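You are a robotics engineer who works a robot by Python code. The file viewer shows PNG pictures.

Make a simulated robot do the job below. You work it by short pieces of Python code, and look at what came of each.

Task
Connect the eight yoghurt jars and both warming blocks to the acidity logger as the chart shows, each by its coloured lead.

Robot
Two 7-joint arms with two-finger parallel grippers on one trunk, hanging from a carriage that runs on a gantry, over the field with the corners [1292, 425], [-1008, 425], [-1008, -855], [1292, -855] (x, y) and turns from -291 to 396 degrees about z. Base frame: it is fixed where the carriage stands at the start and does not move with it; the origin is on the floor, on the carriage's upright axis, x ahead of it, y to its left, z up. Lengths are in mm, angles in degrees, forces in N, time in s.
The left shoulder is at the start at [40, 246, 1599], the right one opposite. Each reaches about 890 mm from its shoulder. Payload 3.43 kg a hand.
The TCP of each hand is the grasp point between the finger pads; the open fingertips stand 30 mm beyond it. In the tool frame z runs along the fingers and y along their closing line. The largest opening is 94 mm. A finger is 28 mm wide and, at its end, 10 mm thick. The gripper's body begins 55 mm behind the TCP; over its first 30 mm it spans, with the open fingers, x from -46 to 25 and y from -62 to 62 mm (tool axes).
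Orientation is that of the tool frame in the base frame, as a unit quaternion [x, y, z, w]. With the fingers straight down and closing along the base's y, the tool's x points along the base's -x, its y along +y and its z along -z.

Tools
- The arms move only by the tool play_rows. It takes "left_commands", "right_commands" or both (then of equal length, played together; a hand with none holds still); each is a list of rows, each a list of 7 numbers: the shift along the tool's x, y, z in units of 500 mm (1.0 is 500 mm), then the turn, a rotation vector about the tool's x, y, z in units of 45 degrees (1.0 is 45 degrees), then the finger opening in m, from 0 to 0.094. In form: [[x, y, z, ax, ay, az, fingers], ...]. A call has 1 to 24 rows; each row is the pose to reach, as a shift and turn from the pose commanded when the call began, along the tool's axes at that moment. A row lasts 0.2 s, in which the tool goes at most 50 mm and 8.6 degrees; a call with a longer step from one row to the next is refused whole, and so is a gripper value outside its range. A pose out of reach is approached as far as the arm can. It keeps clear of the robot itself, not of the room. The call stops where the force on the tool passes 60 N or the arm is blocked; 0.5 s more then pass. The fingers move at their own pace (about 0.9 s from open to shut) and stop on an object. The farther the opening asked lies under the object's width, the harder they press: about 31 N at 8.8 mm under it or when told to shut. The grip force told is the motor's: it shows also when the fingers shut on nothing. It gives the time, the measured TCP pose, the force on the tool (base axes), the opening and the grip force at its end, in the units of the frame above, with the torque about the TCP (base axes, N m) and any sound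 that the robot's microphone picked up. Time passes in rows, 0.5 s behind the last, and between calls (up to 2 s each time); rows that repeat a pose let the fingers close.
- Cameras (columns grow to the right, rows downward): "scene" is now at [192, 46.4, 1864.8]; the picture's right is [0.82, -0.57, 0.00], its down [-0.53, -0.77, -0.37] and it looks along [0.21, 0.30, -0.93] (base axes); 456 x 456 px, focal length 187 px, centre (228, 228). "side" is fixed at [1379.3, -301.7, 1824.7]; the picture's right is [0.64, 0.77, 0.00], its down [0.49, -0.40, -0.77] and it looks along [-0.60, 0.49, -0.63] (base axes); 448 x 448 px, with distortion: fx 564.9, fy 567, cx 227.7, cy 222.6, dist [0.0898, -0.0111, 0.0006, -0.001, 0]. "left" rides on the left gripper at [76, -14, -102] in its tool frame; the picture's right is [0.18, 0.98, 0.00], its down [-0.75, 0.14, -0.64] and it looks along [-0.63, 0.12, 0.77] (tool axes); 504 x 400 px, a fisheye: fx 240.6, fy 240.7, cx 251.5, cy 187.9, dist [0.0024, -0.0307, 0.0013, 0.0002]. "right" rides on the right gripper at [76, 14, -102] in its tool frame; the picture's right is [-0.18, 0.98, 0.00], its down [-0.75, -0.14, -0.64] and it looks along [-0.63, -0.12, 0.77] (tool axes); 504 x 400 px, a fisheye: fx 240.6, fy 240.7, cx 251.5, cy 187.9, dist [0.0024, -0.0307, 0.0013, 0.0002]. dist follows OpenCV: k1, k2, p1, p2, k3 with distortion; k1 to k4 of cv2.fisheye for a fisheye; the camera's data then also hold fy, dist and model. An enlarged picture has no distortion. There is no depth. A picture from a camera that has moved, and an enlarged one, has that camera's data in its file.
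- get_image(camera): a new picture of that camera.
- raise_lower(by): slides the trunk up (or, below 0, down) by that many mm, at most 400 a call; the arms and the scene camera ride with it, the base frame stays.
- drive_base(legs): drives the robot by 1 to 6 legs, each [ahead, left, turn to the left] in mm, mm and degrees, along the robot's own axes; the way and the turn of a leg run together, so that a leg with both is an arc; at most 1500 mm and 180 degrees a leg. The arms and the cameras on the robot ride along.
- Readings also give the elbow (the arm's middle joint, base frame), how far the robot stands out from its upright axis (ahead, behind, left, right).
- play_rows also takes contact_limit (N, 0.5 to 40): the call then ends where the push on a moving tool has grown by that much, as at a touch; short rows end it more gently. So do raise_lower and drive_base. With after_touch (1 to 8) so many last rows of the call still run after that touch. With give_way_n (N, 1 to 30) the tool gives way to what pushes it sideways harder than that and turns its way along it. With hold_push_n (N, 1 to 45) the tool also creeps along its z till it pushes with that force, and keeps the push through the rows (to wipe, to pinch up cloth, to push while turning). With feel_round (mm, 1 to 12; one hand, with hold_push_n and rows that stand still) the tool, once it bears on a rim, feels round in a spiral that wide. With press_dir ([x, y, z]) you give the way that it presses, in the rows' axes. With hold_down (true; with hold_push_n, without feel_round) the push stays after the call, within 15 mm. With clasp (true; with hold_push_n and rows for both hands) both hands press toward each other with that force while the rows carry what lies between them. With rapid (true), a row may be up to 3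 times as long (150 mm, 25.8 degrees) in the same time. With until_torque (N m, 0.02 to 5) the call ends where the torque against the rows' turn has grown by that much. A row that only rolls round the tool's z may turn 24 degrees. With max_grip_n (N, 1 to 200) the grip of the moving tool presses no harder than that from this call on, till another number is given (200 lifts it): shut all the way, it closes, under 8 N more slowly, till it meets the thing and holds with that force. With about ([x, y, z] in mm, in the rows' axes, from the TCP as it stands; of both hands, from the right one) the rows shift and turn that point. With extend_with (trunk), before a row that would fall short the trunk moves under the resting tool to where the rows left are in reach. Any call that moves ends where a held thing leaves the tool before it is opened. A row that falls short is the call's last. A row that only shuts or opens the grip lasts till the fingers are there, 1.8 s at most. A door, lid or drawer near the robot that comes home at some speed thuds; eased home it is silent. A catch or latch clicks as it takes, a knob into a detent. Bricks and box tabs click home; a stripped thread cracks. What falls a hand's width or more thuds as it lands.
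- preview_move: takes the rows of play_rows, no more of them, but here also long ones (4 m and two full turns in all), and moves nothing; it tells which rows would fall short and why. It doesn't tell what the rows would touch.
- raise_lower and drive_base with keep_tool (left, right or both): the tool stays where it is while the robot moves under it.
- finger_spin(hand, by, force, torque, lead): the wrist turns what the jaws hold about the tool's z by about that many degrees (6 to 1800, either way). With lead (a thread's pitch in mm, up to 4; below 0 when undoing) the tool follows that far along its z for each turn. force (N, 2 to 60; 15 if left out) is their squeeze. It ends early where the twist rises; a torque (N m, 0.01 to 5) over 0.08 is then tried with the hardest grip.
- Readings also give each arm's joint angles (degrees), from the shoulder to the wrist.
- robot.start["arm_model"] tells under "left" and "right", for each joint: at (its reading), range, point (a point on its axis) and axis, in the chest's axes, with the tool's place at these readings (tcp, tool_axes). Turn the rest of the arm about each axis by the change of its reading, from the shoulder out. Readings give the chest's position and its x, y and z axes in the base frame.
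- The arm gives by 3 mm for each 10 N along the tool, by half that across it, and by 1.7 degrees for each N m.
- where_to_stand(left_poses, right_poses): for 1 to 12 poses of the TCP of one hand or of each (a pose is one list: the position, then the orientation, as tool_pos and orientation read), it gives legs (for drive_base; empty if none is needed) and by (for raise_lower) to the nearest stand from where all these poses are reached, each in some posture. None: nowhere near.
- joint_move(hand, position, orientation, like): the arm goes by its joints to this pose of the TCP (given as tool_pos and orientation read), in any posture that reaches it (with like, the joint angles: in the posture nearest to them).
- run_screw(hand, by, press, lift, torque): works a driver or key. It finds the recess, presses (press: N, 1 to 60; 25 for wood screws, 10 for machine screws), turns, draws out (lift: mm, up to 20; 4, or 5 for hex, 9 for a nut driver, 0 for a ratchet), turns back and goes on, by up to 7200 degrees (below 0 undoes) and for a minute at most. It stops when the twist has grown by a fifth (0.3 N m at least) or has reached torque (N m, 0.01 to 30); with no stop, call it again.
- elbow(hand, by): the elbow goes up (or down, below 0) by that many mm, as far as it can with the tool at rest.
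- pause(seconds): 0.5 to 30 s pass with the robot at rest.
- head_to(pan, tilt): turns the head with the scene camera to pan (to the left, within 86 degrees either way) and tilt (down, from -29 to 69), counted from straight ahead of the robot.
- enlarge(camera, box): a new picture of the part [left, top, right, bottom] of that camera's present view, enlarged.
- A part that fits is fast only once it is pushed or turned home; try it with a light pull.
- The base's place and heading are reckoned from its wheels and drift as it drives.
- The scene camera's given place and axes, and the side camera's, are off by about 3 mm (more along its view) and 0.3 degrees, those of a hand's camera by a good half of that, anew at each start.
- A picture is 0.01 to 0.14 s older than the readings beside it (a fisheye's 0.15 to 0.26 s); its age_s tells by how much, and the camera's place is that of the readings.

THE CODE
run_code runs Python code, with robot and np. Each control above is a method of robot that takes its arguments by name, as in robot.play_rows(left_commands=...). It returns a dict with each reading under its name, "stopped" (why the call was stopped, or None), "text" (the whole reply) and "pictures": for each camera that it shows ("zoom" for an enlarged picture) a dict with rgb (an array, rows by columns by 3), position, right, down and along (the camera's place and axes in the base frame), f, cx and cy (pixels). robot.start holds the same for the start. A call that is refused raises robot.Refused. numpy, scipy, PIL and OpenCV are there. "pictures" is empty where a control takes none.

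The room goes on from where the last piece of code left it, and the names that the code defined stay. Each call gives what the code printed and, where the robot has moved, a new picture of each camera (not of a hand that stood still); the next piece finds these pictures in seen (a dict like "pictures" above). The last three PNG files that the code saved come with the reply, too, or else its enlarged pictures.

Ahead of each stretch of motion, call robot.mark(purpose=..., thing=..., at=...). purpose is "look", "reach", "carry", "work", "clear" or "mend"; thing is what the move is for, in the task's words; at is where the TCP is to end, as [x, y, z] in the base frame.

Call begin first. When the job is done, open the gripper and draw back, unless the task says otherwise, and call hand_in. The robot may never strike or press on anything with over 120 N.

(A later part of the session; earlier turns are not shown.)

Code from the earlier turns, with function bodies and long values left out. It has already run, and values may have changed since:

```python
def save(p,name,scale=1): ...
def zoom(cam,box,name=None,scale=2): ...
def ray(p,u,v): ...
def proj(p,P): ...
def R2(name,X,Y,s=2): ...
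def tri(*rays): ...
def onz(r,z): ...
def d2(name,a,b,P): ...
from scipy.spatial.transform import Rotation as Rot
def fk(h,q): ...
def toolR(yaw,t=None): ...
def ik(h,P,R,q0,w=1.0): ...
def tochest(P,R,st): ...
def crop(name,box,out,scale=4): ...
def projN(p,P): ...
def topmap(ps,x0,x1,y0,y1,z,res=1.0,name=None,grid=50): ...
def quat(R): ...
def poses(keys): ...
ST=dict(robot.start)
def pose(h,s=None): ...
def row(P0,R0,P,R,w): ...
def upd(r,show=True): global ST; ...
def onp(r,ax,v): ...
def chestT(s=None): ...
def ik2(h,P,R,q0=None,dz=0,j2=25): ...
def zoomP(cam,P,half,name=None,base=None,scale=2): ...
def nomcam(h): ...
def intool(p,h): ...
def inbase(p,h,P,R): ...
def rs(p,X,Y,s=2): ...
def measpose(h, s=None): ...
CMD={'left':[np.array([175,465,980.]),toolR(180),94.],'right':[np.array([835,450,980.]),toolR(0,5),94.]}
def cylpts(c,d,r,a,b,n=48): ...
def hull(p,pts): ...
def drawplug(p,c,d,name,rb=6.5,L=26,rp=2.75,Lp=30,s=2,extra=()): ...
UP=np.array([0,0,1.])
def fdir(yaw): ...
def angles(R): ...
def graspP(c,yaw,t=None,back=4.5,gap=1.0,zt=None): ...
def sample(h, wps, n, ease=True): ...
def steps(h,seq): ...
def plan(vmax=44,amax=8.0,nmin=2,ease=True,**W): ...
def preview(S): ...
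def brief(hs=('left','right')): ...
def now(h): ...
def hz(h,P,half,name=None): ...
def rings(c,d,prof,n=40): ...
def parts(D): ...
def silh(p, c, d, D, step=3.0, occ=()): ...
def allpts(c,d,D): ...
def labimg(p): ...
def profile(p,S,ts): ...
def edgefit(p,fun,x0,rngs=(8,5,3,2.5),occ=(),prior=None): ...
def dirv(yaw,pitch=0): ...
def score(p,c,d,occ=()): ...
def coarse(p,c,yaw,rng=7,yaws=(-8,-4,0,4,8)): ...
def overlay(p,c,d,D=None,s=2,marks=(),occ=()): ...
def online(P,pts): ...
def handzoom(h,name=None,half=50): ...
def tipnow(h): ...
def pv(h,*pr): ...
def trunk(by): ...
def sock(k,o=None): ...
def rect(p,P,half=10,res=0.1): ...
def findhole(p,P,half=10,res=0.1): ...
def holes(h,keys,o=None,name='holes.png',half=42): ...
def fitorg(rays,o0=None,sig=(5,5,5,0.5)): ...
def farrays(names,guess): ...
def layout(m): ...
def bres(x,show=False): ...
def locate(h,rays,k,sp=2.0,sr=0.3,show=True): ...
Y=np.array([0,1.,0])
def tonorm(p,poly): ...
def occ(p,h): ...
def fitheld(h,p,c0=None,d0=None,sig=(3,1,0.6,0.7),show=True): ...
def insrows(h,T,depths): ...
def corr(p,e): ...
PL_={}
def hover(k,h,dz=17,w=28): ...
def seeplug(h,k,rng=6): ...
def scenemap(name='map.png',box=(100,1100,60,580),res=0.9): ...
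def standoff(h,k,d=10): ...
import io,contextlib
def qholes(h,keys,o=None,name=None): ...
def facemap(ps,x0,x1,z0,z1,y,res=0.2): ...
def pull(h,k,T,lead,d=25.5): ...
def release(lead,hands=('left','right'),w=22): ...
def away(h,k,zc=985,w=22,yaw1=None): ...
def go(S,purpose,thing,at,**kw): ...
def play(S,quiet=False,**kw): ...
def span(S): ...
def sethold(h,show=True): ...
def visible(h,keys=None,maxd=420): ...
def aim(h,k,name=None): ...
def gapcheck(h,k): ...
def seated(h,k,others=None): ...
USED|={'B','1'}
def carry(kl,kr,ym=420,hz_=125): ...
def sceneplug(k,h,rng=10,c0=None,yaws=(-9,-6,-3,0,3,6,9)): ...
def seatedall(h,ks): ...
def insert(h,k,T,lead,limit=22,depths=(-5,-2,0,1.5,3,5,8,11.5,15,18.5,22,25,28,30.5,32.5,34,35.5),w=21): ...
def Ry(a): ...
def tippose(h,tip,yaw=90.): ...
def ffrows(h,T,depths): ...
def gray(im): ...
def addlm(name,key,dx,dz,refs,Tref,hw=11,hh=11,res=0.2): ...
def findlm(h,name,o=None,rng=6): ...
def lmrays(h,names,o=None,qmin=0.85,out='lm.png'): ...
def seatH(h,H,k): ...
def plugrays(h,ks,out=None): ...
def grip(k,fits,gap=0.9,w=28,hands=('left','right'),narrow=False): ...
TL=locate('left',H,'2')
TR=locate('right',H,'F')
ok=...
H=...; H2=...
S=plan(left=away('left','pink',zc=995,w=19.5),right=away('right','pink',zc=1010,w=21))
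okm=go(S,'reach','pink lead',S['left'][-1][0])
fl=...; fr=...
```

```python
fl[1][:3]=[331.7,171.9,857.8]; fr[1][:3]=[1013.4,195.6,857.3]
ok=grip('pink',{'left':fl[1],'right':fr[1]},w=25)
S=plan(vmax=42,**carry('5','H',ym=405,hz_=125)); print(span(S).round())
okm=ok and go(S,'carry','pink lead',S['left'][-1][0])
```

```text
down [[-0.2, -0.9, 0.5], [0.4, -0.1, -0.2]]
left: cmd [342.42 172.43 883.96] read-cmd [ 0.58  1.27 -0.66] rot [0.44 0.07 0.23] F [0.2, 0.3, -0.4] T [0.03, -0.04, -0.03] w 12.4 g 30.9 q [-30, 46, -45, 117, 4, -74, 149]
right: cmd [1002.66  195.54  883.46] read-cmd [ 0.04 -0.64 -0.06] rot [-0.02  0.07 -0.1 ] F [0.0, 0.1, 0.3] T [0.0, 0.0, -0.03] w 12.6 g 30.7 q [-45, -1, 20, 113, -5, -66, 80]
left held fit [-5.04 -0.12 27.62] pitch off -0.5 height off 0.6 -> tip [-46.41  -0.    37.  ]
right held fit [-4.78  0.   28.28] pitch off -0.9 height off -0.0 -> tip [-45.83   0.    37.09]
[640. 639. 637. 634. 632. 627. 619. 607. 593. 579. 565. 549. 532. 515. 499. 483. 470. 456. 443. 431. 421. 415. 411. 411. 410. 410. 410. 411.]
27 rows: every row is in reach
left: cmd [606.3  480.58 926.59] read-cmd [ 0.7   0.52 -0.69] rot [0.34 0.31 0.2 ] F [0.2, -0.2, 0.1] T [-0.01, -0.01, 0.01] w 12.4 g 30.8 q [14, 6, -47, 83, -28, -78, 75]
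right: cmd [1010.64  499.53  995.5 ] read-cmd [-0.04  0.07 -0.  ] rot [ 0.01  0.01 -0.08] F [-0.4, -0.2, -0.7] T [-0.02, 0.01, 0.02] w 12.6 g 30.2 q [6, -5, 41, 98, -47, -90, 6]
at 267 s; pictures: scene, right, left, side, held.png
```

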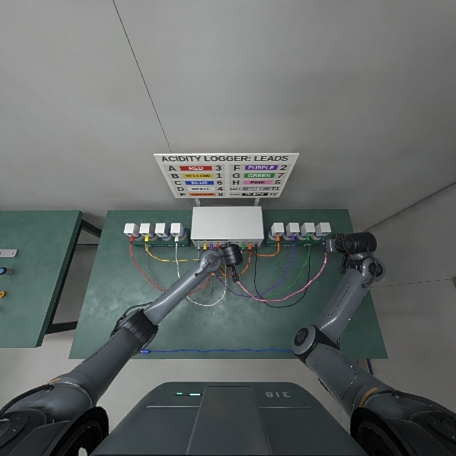

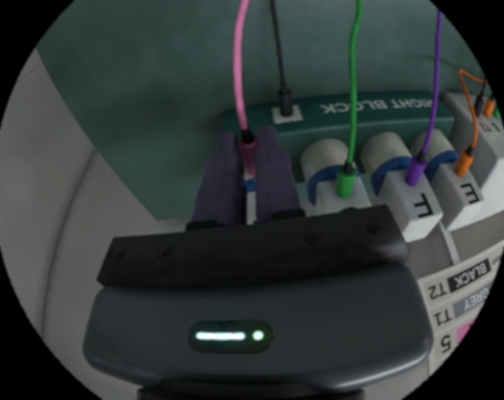

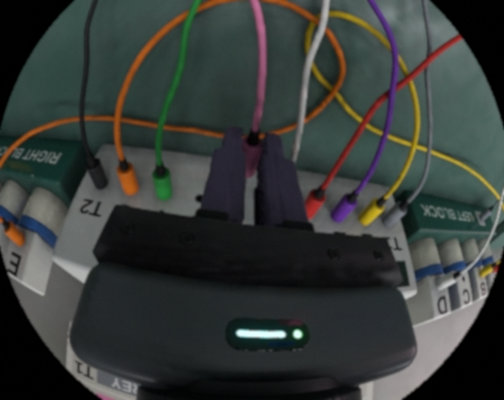

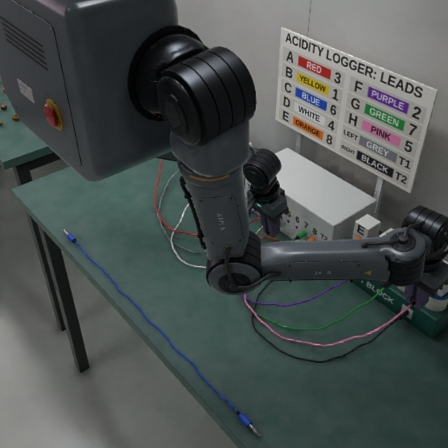

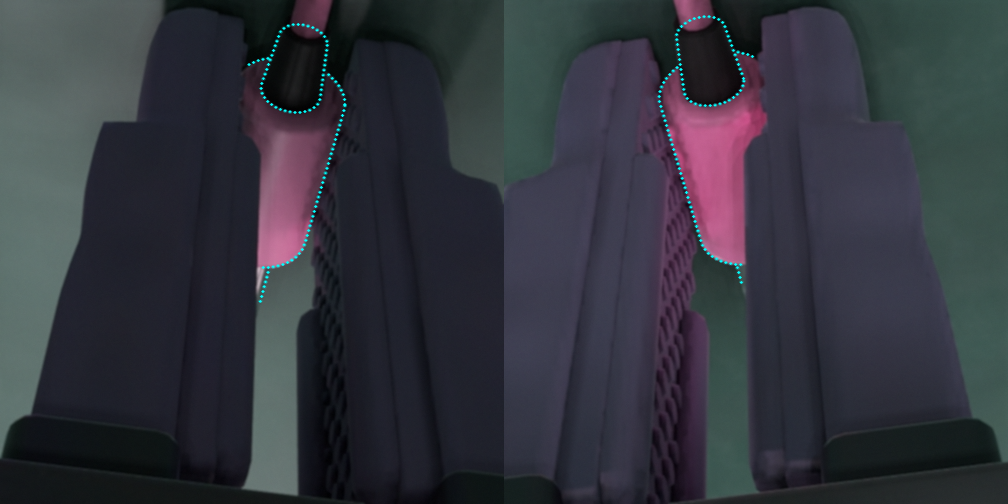

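```python
if okm:
    H=qholes('left',['6','C'],name='hl.png'); H.update(lmrays('left',['r5'],out=None)); H.update(plugrays('left',['7','8','T2','2','1','T1'],'pl.png'))
    TL=locate('left',H,'5'); im1=sethold('left'); print('   err',TL-tipnow('left'))
    H=lmrays('right',['r0','r1','r2','r3','r4','r5'],out=None); H.update(plugrays('right',['G','F','E','R'],'pr.png'))
    TR=locate('right',H,'H'); im2=sethold('right'); print('   err',TR-tipnow('right'))
```

```text
r5 off [-0.1   0.    2.65] q 0.93
   plug 7 [-0.32  1.67] q 0.92
   plug 8 [-0.23  1.89] q 0.95
   plug T2 [0.27 1.79] q 0.86
   plug 2 [-0.73  0.43] q 0.89
   plug 1 [-1.17  0.52] q 0.86
   plug T1 [-1.12 -0.07] q 0.95
left 5 at [606.93 543.99 901.23] shift [-0.37 -0.48  1.48] sd [0.09 0.13 0.11] rot [-0.13 -0.36  0.06] res {'6': 0.08, 'C': 0.16, 'r5': 0.14, 'p7': 0.1, 'p8': 0.09, 'pT2': 0.32, 'p2': 0.09, 'p1': 0.33, 'pT1': 0.13}
left held fit [-5.17 -0.12 27.91] pitch off -0.6 height off 0.4 -> tip [-46.42  -0.    37.08]
   err [ 0.63 10.29  1.26]
   r0 off [0.75 0.   3.13] q 1.00
   r1 off [0.94 0.   3.15] q 0.73
   r2 off [1.23 0.   3.14] q 0.98
   r3 off [1.46 0.   3.12] q 0.99
   r4 off [1.83 0.   2.92] q 0.99
   r5 off [2.14 0.   2.89] q 0.98
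   plug G [0.53 1.95] q 0.84
   plug F [1.39 1.68] q 0.83
   plug E [2.45 1.6 ] q 0.96
   plug R [-0.01  2.75] q 0.66
right H at [1011.    563.91  968.83] shift [-0.35  2.44  0.08] sd [0.2  0.48 0.35] rot [-0.09 -0.01  0.09] res {'r0': 0.09, 'r2': 0.06, 'r3': 0.13, 'r4': 0.04, 'r5': 0.04, 'pG': 0.09, 'pF': 0.07, 'pE': 0.14}
right held fit [-4.94 -0.07 28.69] pitch off -0.2 height off -0.5 -> tip [-45.67   0.    37.24]
   err [ 0.35 11.96  0.26]
at 267 s; pictures: hl.png, pl.png, pr.png
```

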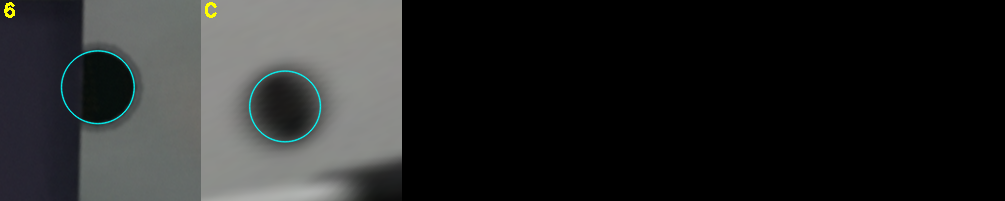

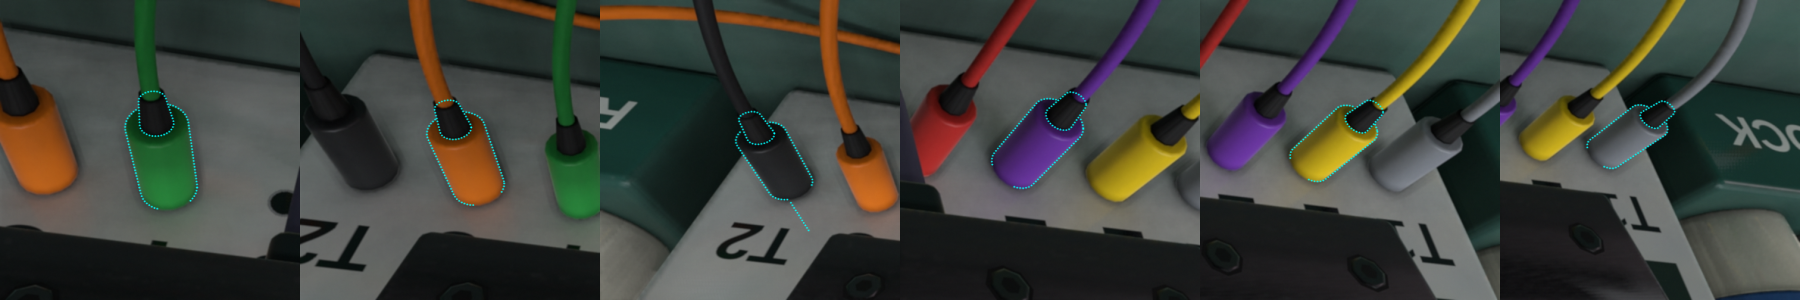

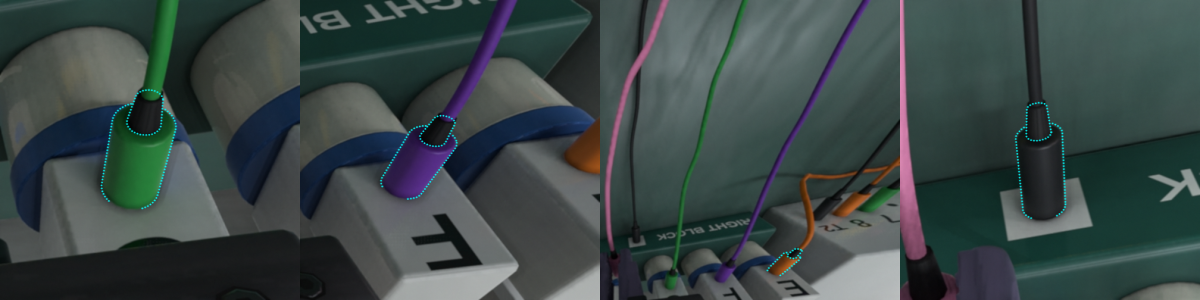

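```python
ok=insert('left','5',TL,'pink',w=20)
if ok: ok=insert('right','H',TR+[0,-0.3,0.25],'pink')
brief()
```

```text
>> heard: snap
left 5 depth 35.5 F [-0.6, -9.5, -0.9] snap True
   pull d 28.9 F [-0.6, -0.1, -0.9]
   pull d 28.0 F [-0.3, 2.7, -4.1]
   open 20.7 [0.0, -0.2, -0.3]
  >> heard: snap
right H depth 35.5 F [-5.1, -15.6, 8.3] snap True
   pull d 26.0 F [-1.6, 2.0, 0.0]
   open 20.5 [-0.2, 0.6, -0.2]
left: cmd [606.93 520.8  928.05] read-cmd [ 0.17 -0.2  -1.75] rot [0.34 0.32 0.03] F [0.2, 0.0, -1.0] T [0.01, 0.0, -0.01] w 20.7 g 0.0 q [19, 3, -44, 76, -30, -77, 74]
right: cmd [1011.    538.89  996.21] read-cmd [ 0.5  -0.79 -0.51] rot [ 0.18 -0.    0.  ] F [-0.2, 0.6, -0.2] T [-0.05, 0.01, 0.01] w 20.5 g 0.0 q [10, -1, 35, 91, -44, -88, 8]
at 278 s; pictures: scene, right, left, side
```

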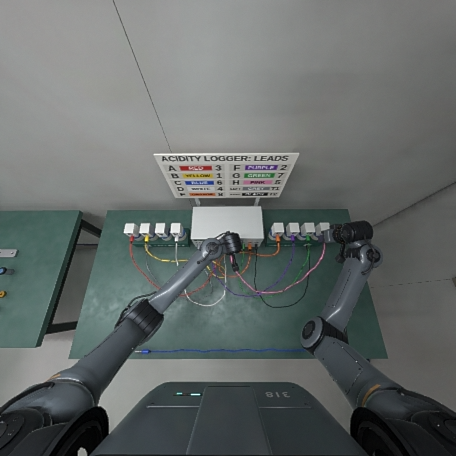

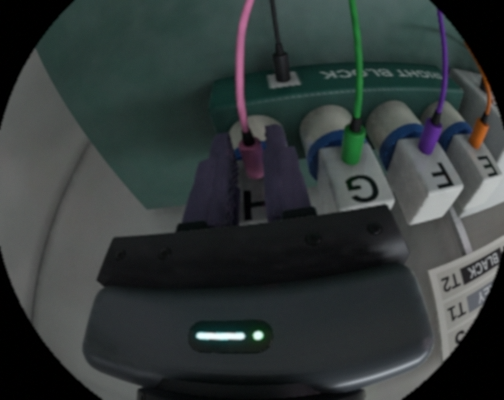

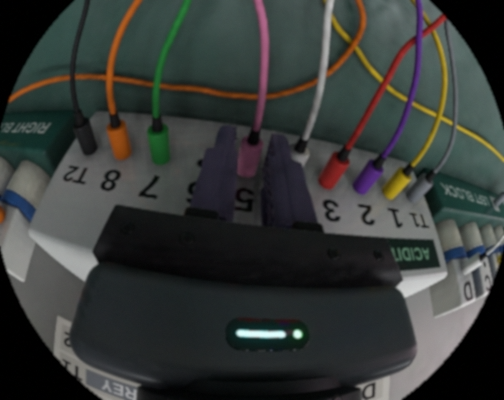

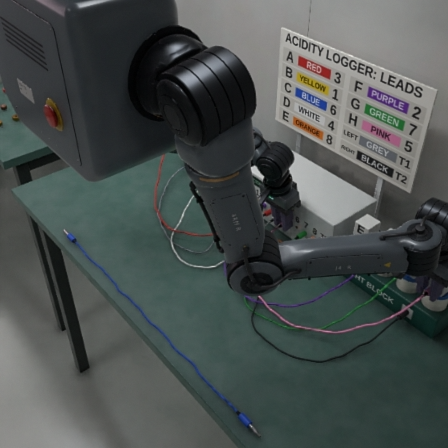

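```python
with contextlib.redirect_stdout(io.StringIO()):
    H=qholes('left',['C']); H.update(lmrays('left',['r5'],out=None)); H.update(plugrays('left',['7','8','2','1','3']))
    H2=lmrays('right',['r0','r1','r2','r3','r4','r5'],out=None); H2.update(plugrays('right',['G','F','E']))
save(np.hstack([seatH('left',H,'5'),seatH('right',H2,'H')]),'seat.png')
def simulate(h,seq):
    q=np.array(ST[h+'_joint angles'],float); c,Rc=np.array([597.5,69,1485.]),Rot.from_euler('z',90,degrees=True).as_matrix(); Q=[]
    for P,R,w in seq:
        p=Rc.T@(P-c); r=Rc.T@R
        for _ in range(6):
            pp,rr,pts,axs=fk(h,q); J=np.vstack([np.cross(axs,pp-pts).T/1000,axs.T]); e=np.r_[(p-pp)/1000,Rot.from_matrix(r@rr.T).as_rotvec()]
            q=q+np.degrees(np.linalg.pinv(J)@e)
        Q.append(q)
    Q=np.array(Q); print(h,'end',Q[-1].round(),'min',Q.min(0).round(),'max',Q.max(0).round())
PL_['blue','left']=np.array([257,103,181.]); PL_['blue','right']=np.array([938,106.5,0.])
S=plan(left=away('left','blue',zc=990,w=20),right=away('right','blue',zc=1005,w=21)); print(len(S['left']),preview(S))
for h in S: simulate(h,S[h])
```

```text
5 gap -0.39 side 0.20 q 0.77
H gap -0.43 side -0.03 q 0.82
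27 every row is in reach
left end [-44.  60. -43. 120.   9. -62. 152.] min [-44.   2. -43.  76. -34. -95.  73.] max [ 18.  61. -35. 131.   9. -62. 152.]
right end [-61.  36. -16. 120.  16. -60. 115.] min [-67. -17. -16.  92. -46. -97.   5.] max [ 12.  37.  42. 137.  16. -60. 116.]
at 278 s; pictures: scene, side, seat.png
```

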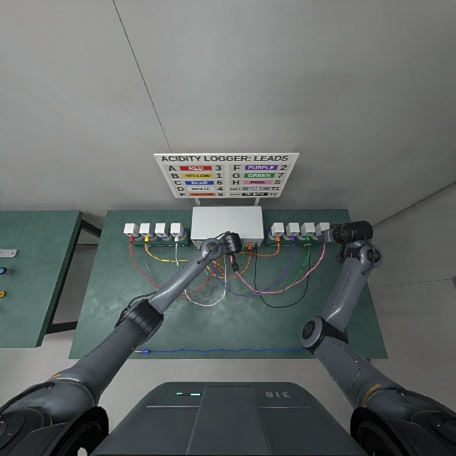

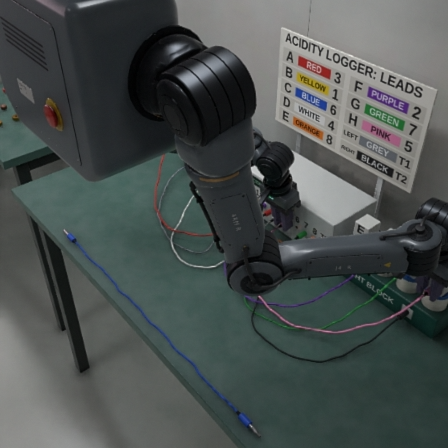

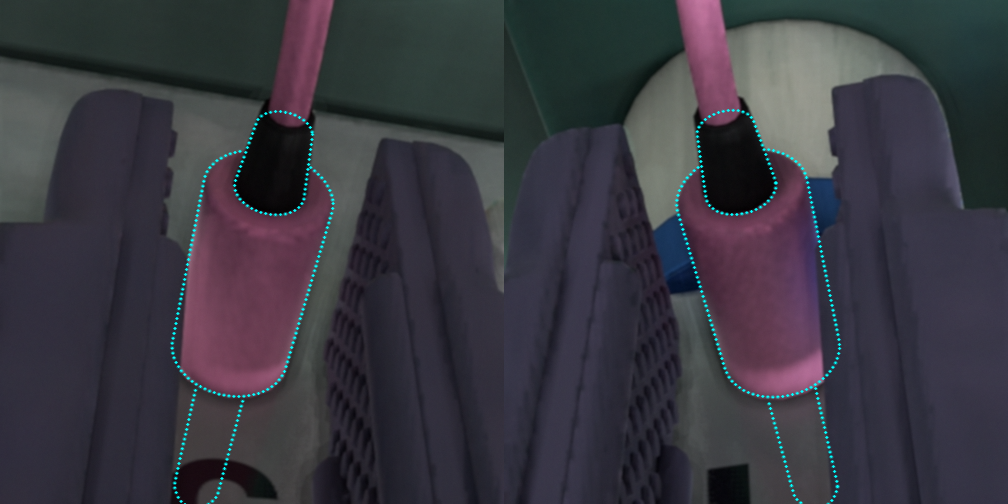

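```python
Wl=away('left','blue',zc=985,w=20); Wr=away('right','blue',zc=1005,w=21)
for W in(Wl,Wr): W[2][1][2]=932
Wr[1][1][2]=1005
S=plan(left=Wl,right=Wr)
for h in S: simulate(h,S[h])
okm=go(S,'reach','blue lead',S['left'][-1][0])
```

```text
left end [-44.  60. -43. 120.   9. -62. 152.] min [-44.   2. -43.  76. -34. -94.  73.] max [ 18.  60. -36. 128.   9. -62. 152.]
right end [-64.  12.  -3. 120.  17. -58.  88.] min [-64. -11.  -3.  92. -46. -95.   5.] max [ 12.  14.  41. 127.  17. -58.  88.]
27 rows: every row is in reach
left: cmd [267.74 103.19 899.76] read-cmd [ 1.56 -0.09 -0.96] rot [0.35 0.18 0.12] F [0.4, 0.4, -0.3] T [0.0, 0.02, -0.02] w 28.4 g 0.1 q [-40, 62, -48, 120, 11, -62, 153]
right: cmd [927.26 106.5  899.76] read-cmd [0.64 0.8  0.44] rot [-0.13  0.07  0.1 ] F [-0.6, 0.1, 0.0] T [0.0, -0.01, 0.0] w 28.6 g 0.1 q [-63, 13, -3, 120, 16, -58, 89]
at 284 s; pictures: scene, right, left, side
```

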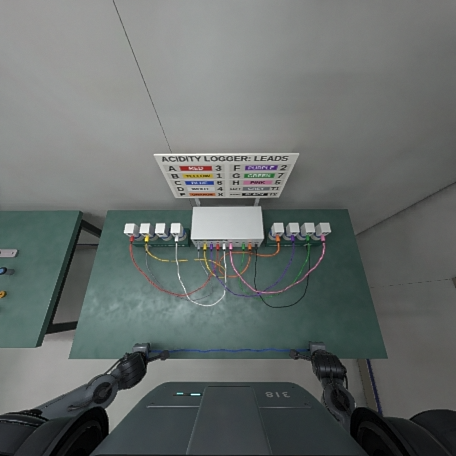

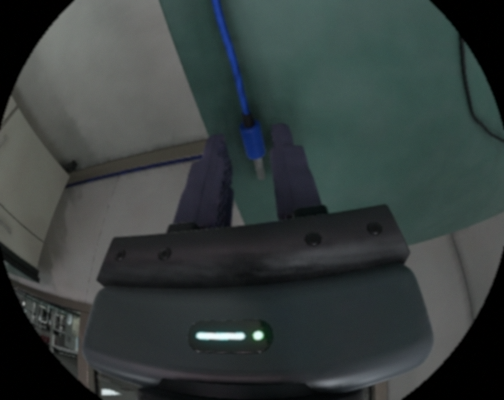

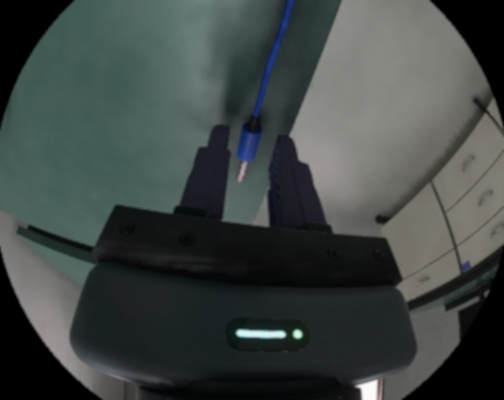

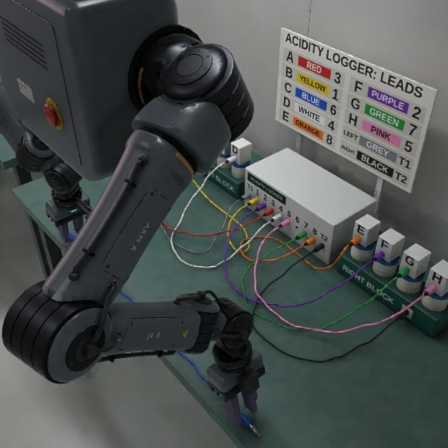

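```python
if okm:
    fl=seeplug('left','blue'); fr=seeplug('right','blue'); save(np.hstack([fl[2],fr[2]]),'fit.png'); scenemap()
```

```text
left blue fixed z [255.28 103.29 179.96] 0.80 free z [255.79 103.35 857.05 180.01] 0.83
right blue fixed z [938.7  107.43   0.13] 0.98 free z [939.19 107.37 855.94   0.14] 0.97
at 284 s; pictures: fit.png, map.png
```

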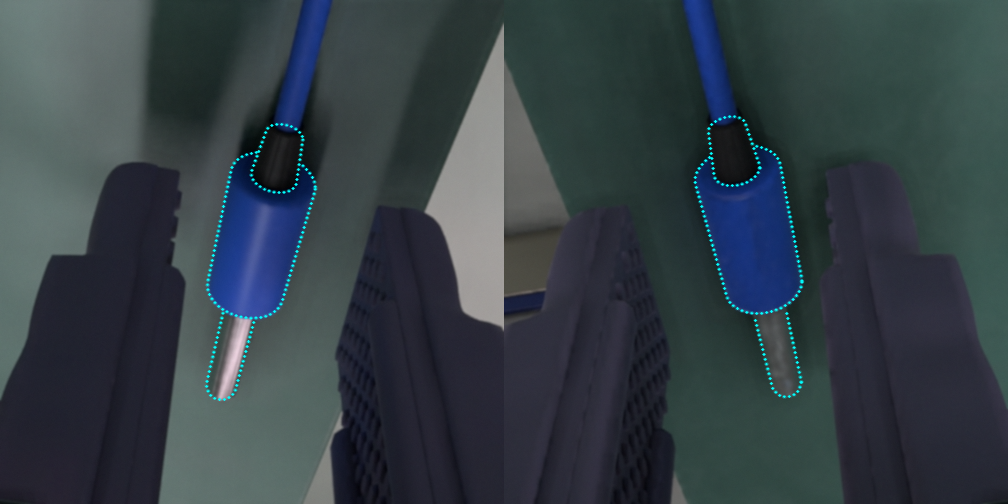

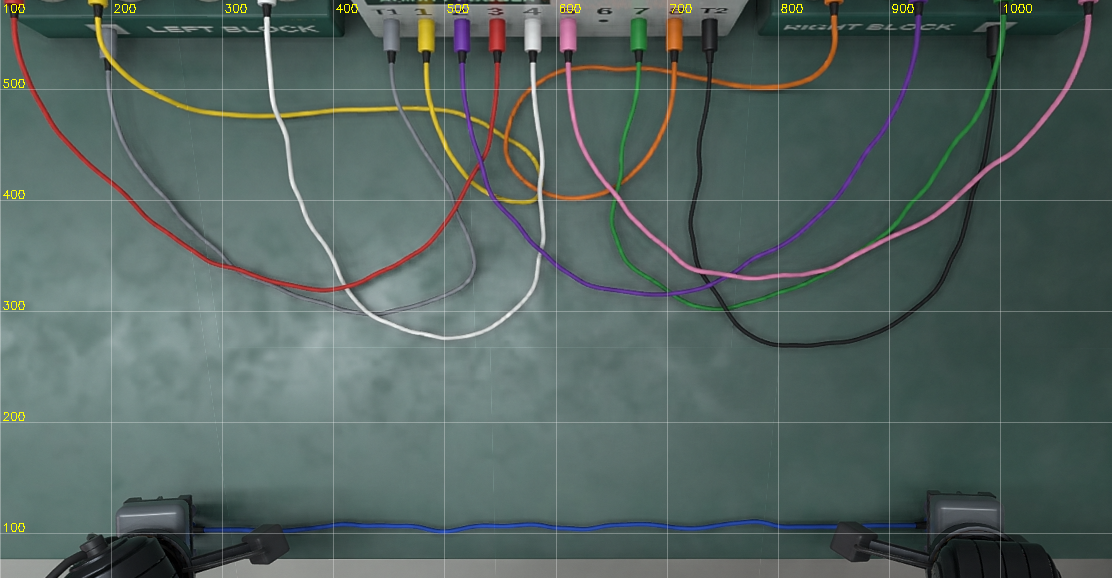

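```python
fl[1][:3]=[255.8,103.3,857.1]; fr[1][:3]=[938.9,107.4,856.2]
ok=grip('blue',{'left':fl[1],'right':fr[1]},w=25)
W=carry('C','6',ym=400,hz_=120)
for h,sg in(('left',1),('right',-1)): W[h][0]=(0.1,CMD[h][0]+[4*sg,16,24],CMD[h][1],0)
S=plan(vmax=42,**W); print(span(S).round())
for h in S: simulate(h,S[h])
okm=ok and go(S,'carry','blue lead',S['left'][-1][0])
```

```text
down [[0.5, 0.0, 3.2], [0.8, 0.2, -0.7]]
left: cmd [266.54 103.3  883.26] read-cmd [ 0.96 -1.2  -1.46] rot [0.24 0.05 0.08] F [0.1, -0.5, 4.3] T [-0.06, -0.01, 0.0] w 12.4 g 31.4 q [-39, 60, -48, 117, 10, -61, 152]
right: cmd [928.16 107.37 882.36] read-cmd [2.04 0.73 0.34] rot [-0.13  0.07 -0.04] F [0.1, -0.7, 0.2] T [0.01, -0.03, -0.04] w 12.2 g 30.9 q [-61, 13, -3, 117, 15, -56, 90]
left held fit [-5.1  -0.12 27.18] pitch off -0.1 height off 0.2 -> tip [-46.25  -0.    36.35]
right held fit [-5.79 -0.11 27.53] pitch off -0.7 height off 0.9 -> tip [-47.33  -0.    37.09]
[642. 641. 640. 637. 633. 626. 613. 597. 579. 561. 541. 519. 495. 470. 447. 427. 408. 390. 372. 358. 347. 342. 340. 340. 339. 339. 340.]
left end [  12.   -0.   24.   90. -120.  -90.   97.] min [ -43.   -0.  -47.   90. -121.  -90.   97.] max [ 12.  62.  24. 129.   9. -62. 174.]
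right end [  3.   5. -40.  89.  10. -80.  30.] min [-62.   5. -49.  89.  10. -95.  30.] max [  3.  43.  -3. 130.  49. -57.  89.]
26 rows: every row is in reach
left: cmd [304.34 499.61 994.99] read-cmd [0.76 0.39 0.21] rot [0.26 0.21 0.35] F [0.1, -0.7, 0.3] T [0.0, -0.01, -0.04] w 12.4 g 31.7 q [1, -3, 22, 102, -68, -89, 46]
right: cmd [636.6  480.98 926.19] read-cmd [ 0.4   0.42 -0.29] rot [-0.07  0.09 -0.07] F [0.7, 0.1, -0.6] T [-0.01, 0.02, 0.03] w 12.2 g 30.6 q [4, 5, -39, 89, 5, -80, 34]
at 293 s; pictures: scene, right, left, side, held.png
```

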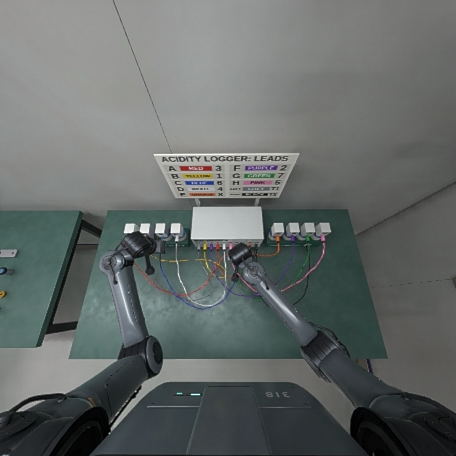

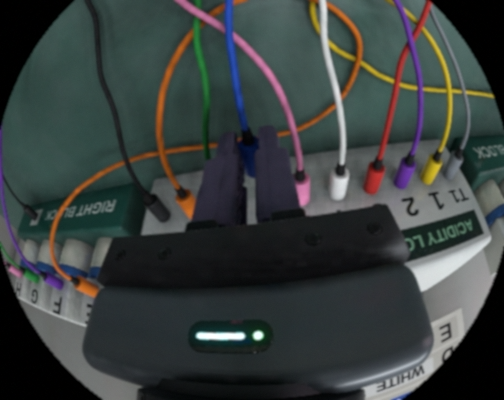

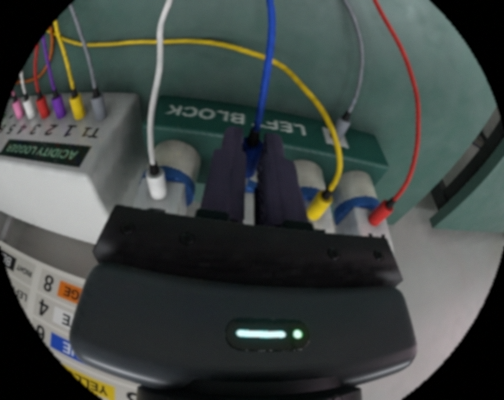

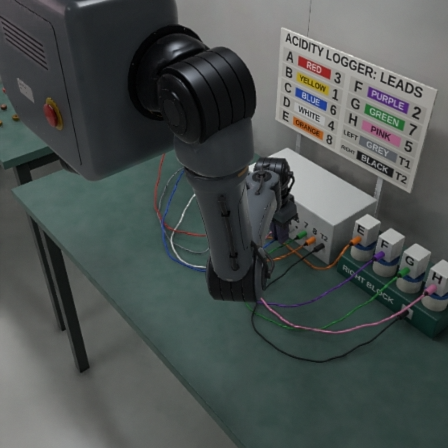

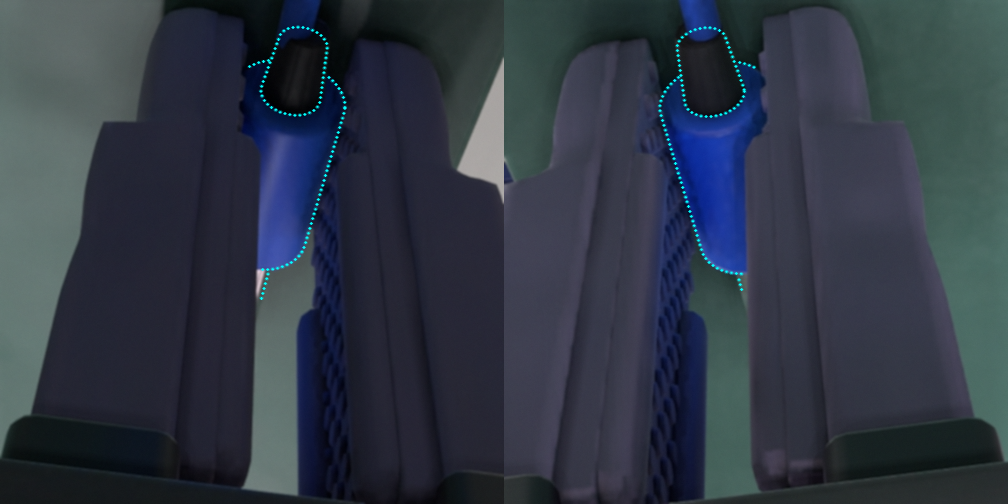

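```python
if okm:
    H=lmrays('left',['l0','l1','l2','l3'],out=None); H.update(plugrays('left',['D','B','A','L','1','2'],'pl.png'))
    TL=locate('left',H,'C'); im1=sethold('left'); print('   err',TL-tipnow('left'))
    H=lmrays('right',['r5','r4'],out=None); H.update(plugrays('right',['5','4','3','2','1','T2'],'pr.png'))
    TR=locate('right',H,'6'); im2=sethold('right'); print('   err',TR-tipnow('right'))
```

```text
l0 off [-0.92  0.    0.35] q 0.98
   l1 off [-1.03  0.    0.5 ] q 0.90
   l2 off [-1.07  0.    0.69] q 0.97
   l3 off [-1.09  0.    0.83] q 0.98
   plug D [-1.34  1.17] q 0.95
   plug B [-0.72  0.56] q 0.84
   plug A [-0.23  0.26] q 0.94
   plug L [-0.6  -0.01] q 0.92
   plug 1 [-1.4   1.79] q 0.97
   plug 2 [-0.96  1.57] q 0.95
left C at [304.08 563.97 968.95] shift [-1.26  0.77  0.2 ] sd [0.15 0.22 0.16] rot [-0.36 -0.27 -0.03] res {'l0': 0.16, 'l1': 0.24, 'l2': 0.23, 'l3': 0.2, 'pD': 0.19, 'pB': 0.11, 'pA': 0.18, 'pL': 0.24, 'p1': 0.13, 'p2': 0.2}
left held fit [-5.64 -0.03 28.14] pitch off -0.5 height off -0.5 -> tip [-46.4   -0.    36.65]
   err [-0.26 11.36  0.16]
   r5 off [-3.44  0.    2.28] q 0.98
   r4 off [-3.98  0.    2.2 ] q 0.99
   plug 5 [-0.39  1.53] q 0.90
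   plug 4 [-0.1  1.4] q 0.91
   plug 3 [-0.01  1.27] q 0.76
   plug 2 [0.15 0.97] q 0.83
   plug 1 [0.03 1.23] q 0.95
   plug T2 [-1.4   1.19] q 0.67
right 6 at [636.75 545.81 900.23] shift [-0.55  1.42  0.48] sd [0.12 0.16 0.14] rot [0.06 0.06 0.29] res {'r5': 0.06, 'r4': 0.08, 'p5': 0.07, 'p4': 0.05, 'p3': 0.02, 'p2': 0.23, 'p1': 0.14}
right held fit [-6.05 -0.03 28.24] pitch off -0.4 height off 0.2 -> tip [-47.19  -0.    37.31]
   err [ 0.15 10.91  0.73]
at 293 s; pictures: pl.png, pr.png
```

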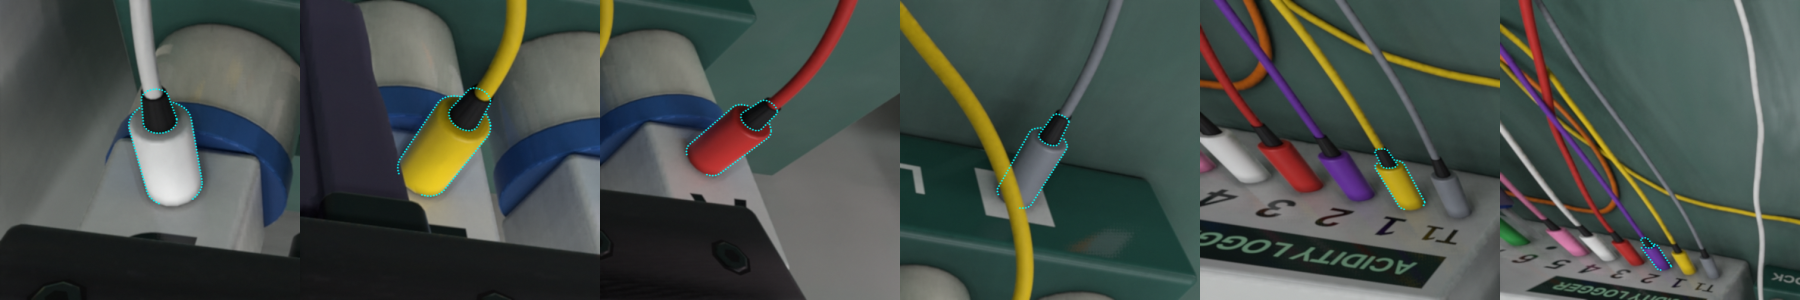

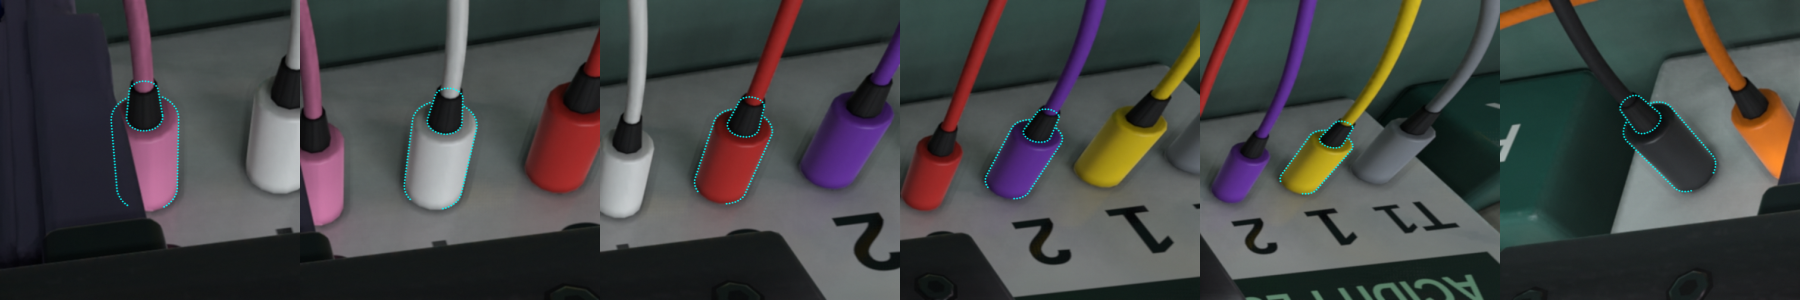

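```python
ok=insert('left','C',TL+[0,-0.3,0.25],'blue')
if ok: ok=insert('right','6',TR,'blue',w=19.5)
brief()
```

```text
>> heard: snap
left C depth 35.5 F [1.9, -14.8, 2.7] snap True
   pull d 26.4 F [0.7, 4.4, -4.1]
   open 20.2 [0.9, -0.4, -0.4]
  >> heard: snap
right 6 depth 35.5 F [0.8, -9.3, 2.7] snap True
   pull d 29.0 F [0.6, -0.4, 0.2]
   pull d 28.1 F [-1.2, 1.1, -1.5]
left: cmd [304.08 539.53 995.6 ] read-cmd [0.82 0.57 0.8 ] rot [0.42 0.22 0.19] F [-0.4, 0.2, -0.2] T [-0.01, -0.02, -0.02] w 20.2 g 0.1 q [6, 0, 18, 95, -64, -88, 46]
right: cmd [636.75 520.02 927.12] read-cmd [-0.25  1.08 -0.02] rot [-0.15  0.15  0.1 ] F [-1.2, 1.1, -1.5] T [0.0, 0.05, 0.07] w 12.2 g 30.5 q [8, 2, -35, 83, 3, -79, 32]
at 303 s; pictures: scene, right, left, side
```

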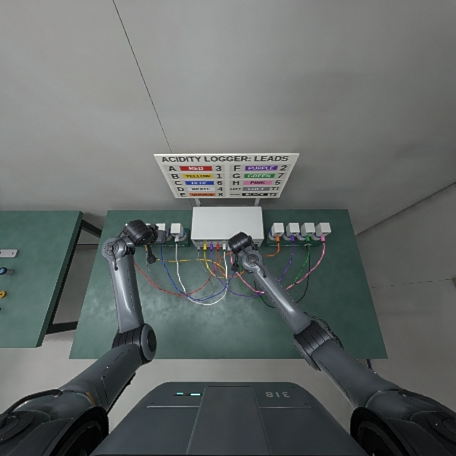

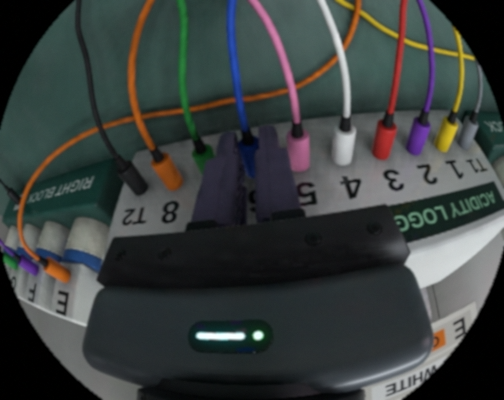

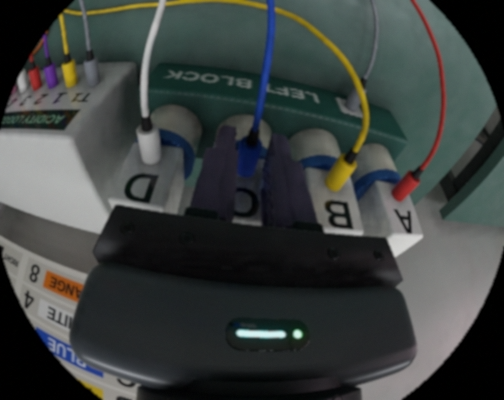

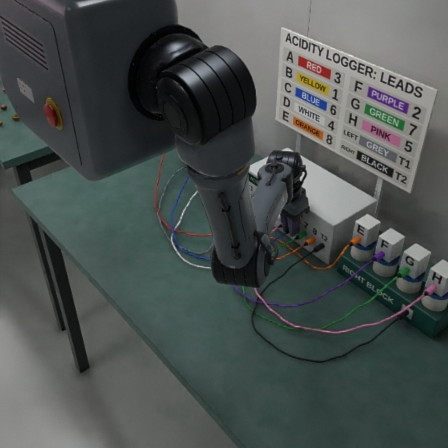

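```python
robot.mark(purpose='work',thing='blue lead in socket 6, light pull',at=tippose('right',TR+27.1*Y)[0].tolist())
play(insrows('right',TR+0.2*UP,[27.1])); F=ST['right_force']
if F[1]>2:
    robot.mark(purpose='clear',thing='blue lead',at=tippose('right',TR+29*Y)[0].tolist())
    P,R=tippose('right',TR+0.2*UP+29.4*Y); play({'right':[(P,R,0),(P,R,19.5)]}); USED.add('6')
```

```text
right: cmd [636.75 518.99 927.12] read-cmd [-0.25  2.01 -0.12] rot [-0.07  0.09 -0.07] F [-0.7, 3.8, -2.3] T [-0.03, -0.02, 0.06] w 12.2 g 30.9 q [8, 2, -36, 83, 4, -78, 32]
right: cmd [636.75 521.29 927.12] read-cmd [-0.05 -1.39 -1.32] rot [-0.07  0.09 -0.07] F [-0.7, 0.6, 0.0] T [-0.01, 0.02, -0.02] w 19.4 g 0.1 q [8, 2, -36, 83, 4, -78, 32]
at 304 s; pictures: scene, right, side
```

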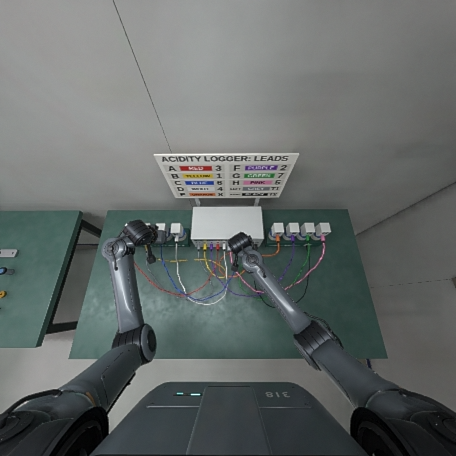

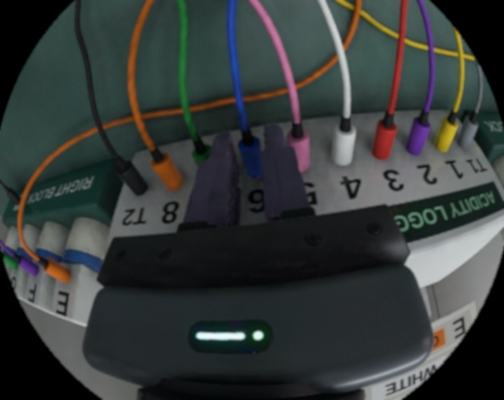

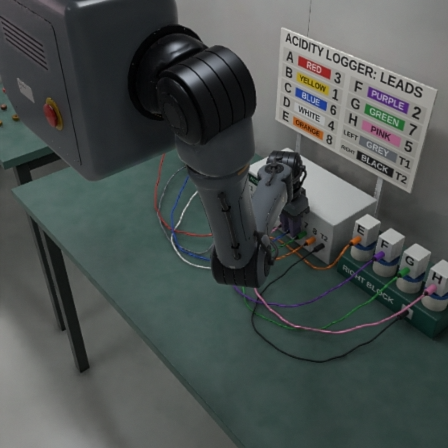

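```python
with contextlib.redirect_stdout(io.StringIO()):
    H=lmrays('left',['l0','l1','l2','l3'],out=None); H.update(plugrays('left',['D','B','A','L','1','2']))
    H2=lmrays('right',['r5','r4'],out=None); H2.update(plugrays('right',['5','4','3','2','1','8']))
A=[seatH('left',H,k)[52:452,52:452] for k in 'CDBA']; B=[seatH('right',H2,k)[52:452,52:452] for k in ('6','5','4','8')]
save(np.vstack([np.hstack(A),np.hstack(B)]),'seat.png',0.8)
```

```text
C gap -0.44 side 0.24 q 0.81
D gap -0.41 side 0.19 q 0.92
B gap -0.29 side 0.13 q 0.88
A gap -0.31 side 0.16 q 0.97
6 gap -0.15 side -0.37 q 0.81
5 gap -0.31 side -0.07 q 0.90
4 gap -0.32 side 0.02 q 0.93
8 gap -0.24 side -0.27 q 0.90
at 304 s; pictures: seat.png
```

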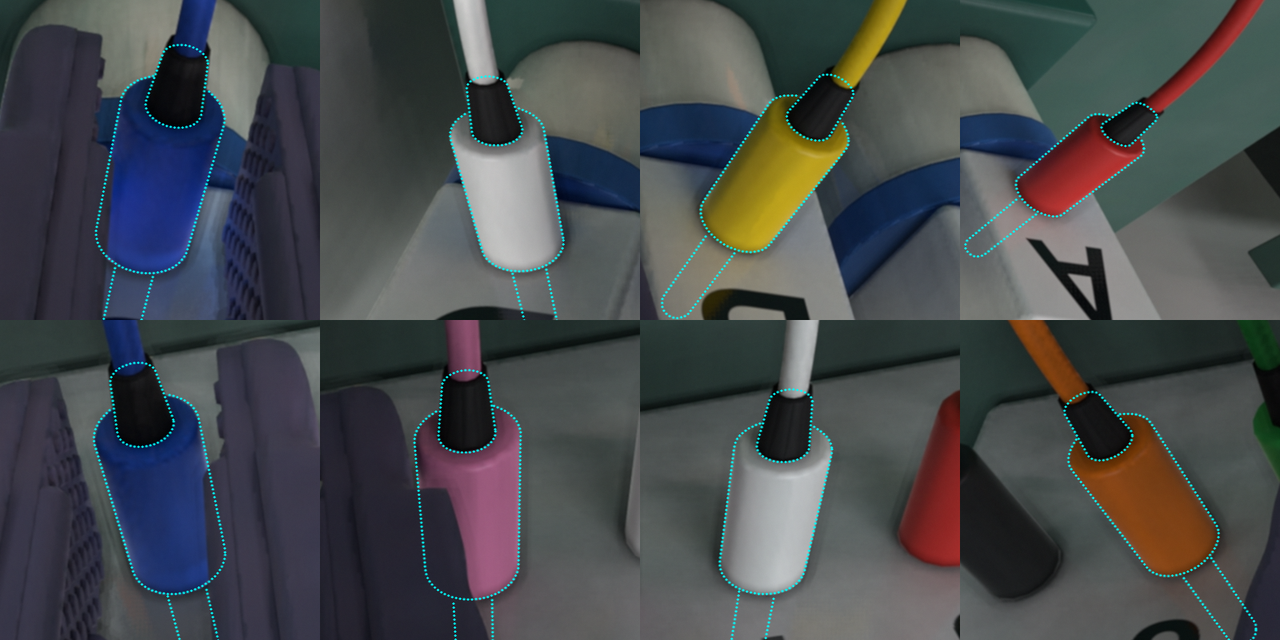

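```python
Pl,Rl,_=CMD['left']; Pr,Rr,_=CMD['right']
S=plan(vmax=40,left=[(0.2,Pl+[0,-8,30],Rl,21),(0.45,[295,470,1040],Rl,21),(1,[270,350,1045],toolR(90,20),94)],
       right=[(0.2,Pr+[0,-8,32],Rr,19.5),(0.45,[680,465,1005],Rr,19.5),(1,[880,350,1040],toolR(90,20),94)])
for h in S: simulate(h,S[h])
okm=go(S,'clear','blue lead',[270,350,1045])
```

```text
left end [  4. -42.  71. 133. -67. -86.  -9.] min [   0.  -42.   22.   95.  -72. -102.   -9.] max [  9.  -2.  71. 133. -66. -86.  44.]
right end [-34. -22.  16. 136.  -5. -79. -22.] min [-35. -22. -36.  84.  -5. -93. -22.] max [  8.  14.  16. 136.   4. -79.  32.]
13 rows: right hand would fall short: row 13 (row 13: the arm would meet the robot's body; short by 20.0 mm and 1.0 degrees; another posture of the arm reaches the last pose; with extend_with the robot looks for a place from which the rows are in reach)
at 304 s; pictures: scene, side
```

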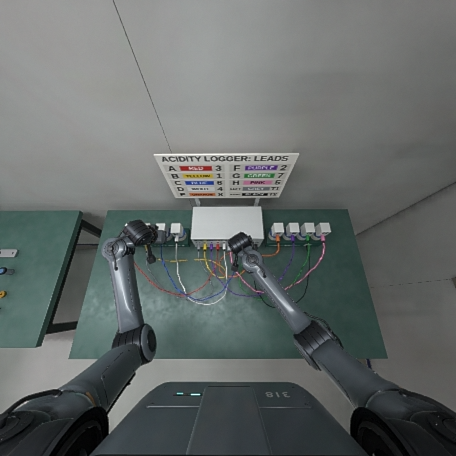

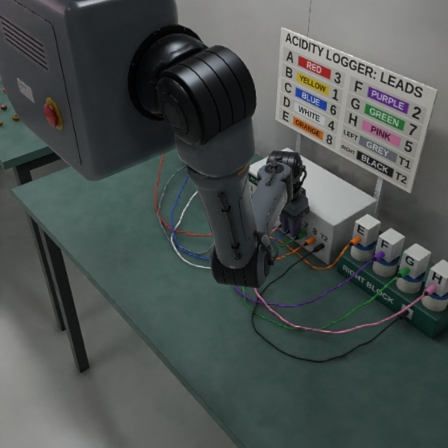

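```python
scenemap('map.png',box=(100,1100,230,680))
p0=robot.get_image(camera='scene')['pictures']['scene']
ims=[]
for P in ([270,550,940],[592,540,910],[915,550,940]):
    u,v=proj(p0,P); ims.append(zoom('scene',[u-40,v-40,u+40,v+40])['rgb'])
save(np.hstack(ims),'final_scene.png',1.2)
ims=[hz('left',[275,550,940],95)['rgb'],hz('right',[600,540,905],70)['rgb'],hz('right',[910,550,940],95)['rgb']]
save(np.hstack([im[::-1,::-1] for im in ims]),'final_hands.png',1.1)
```

```text
at 304 s; pictures: map.png, final_scene.png, final_hands.png
```

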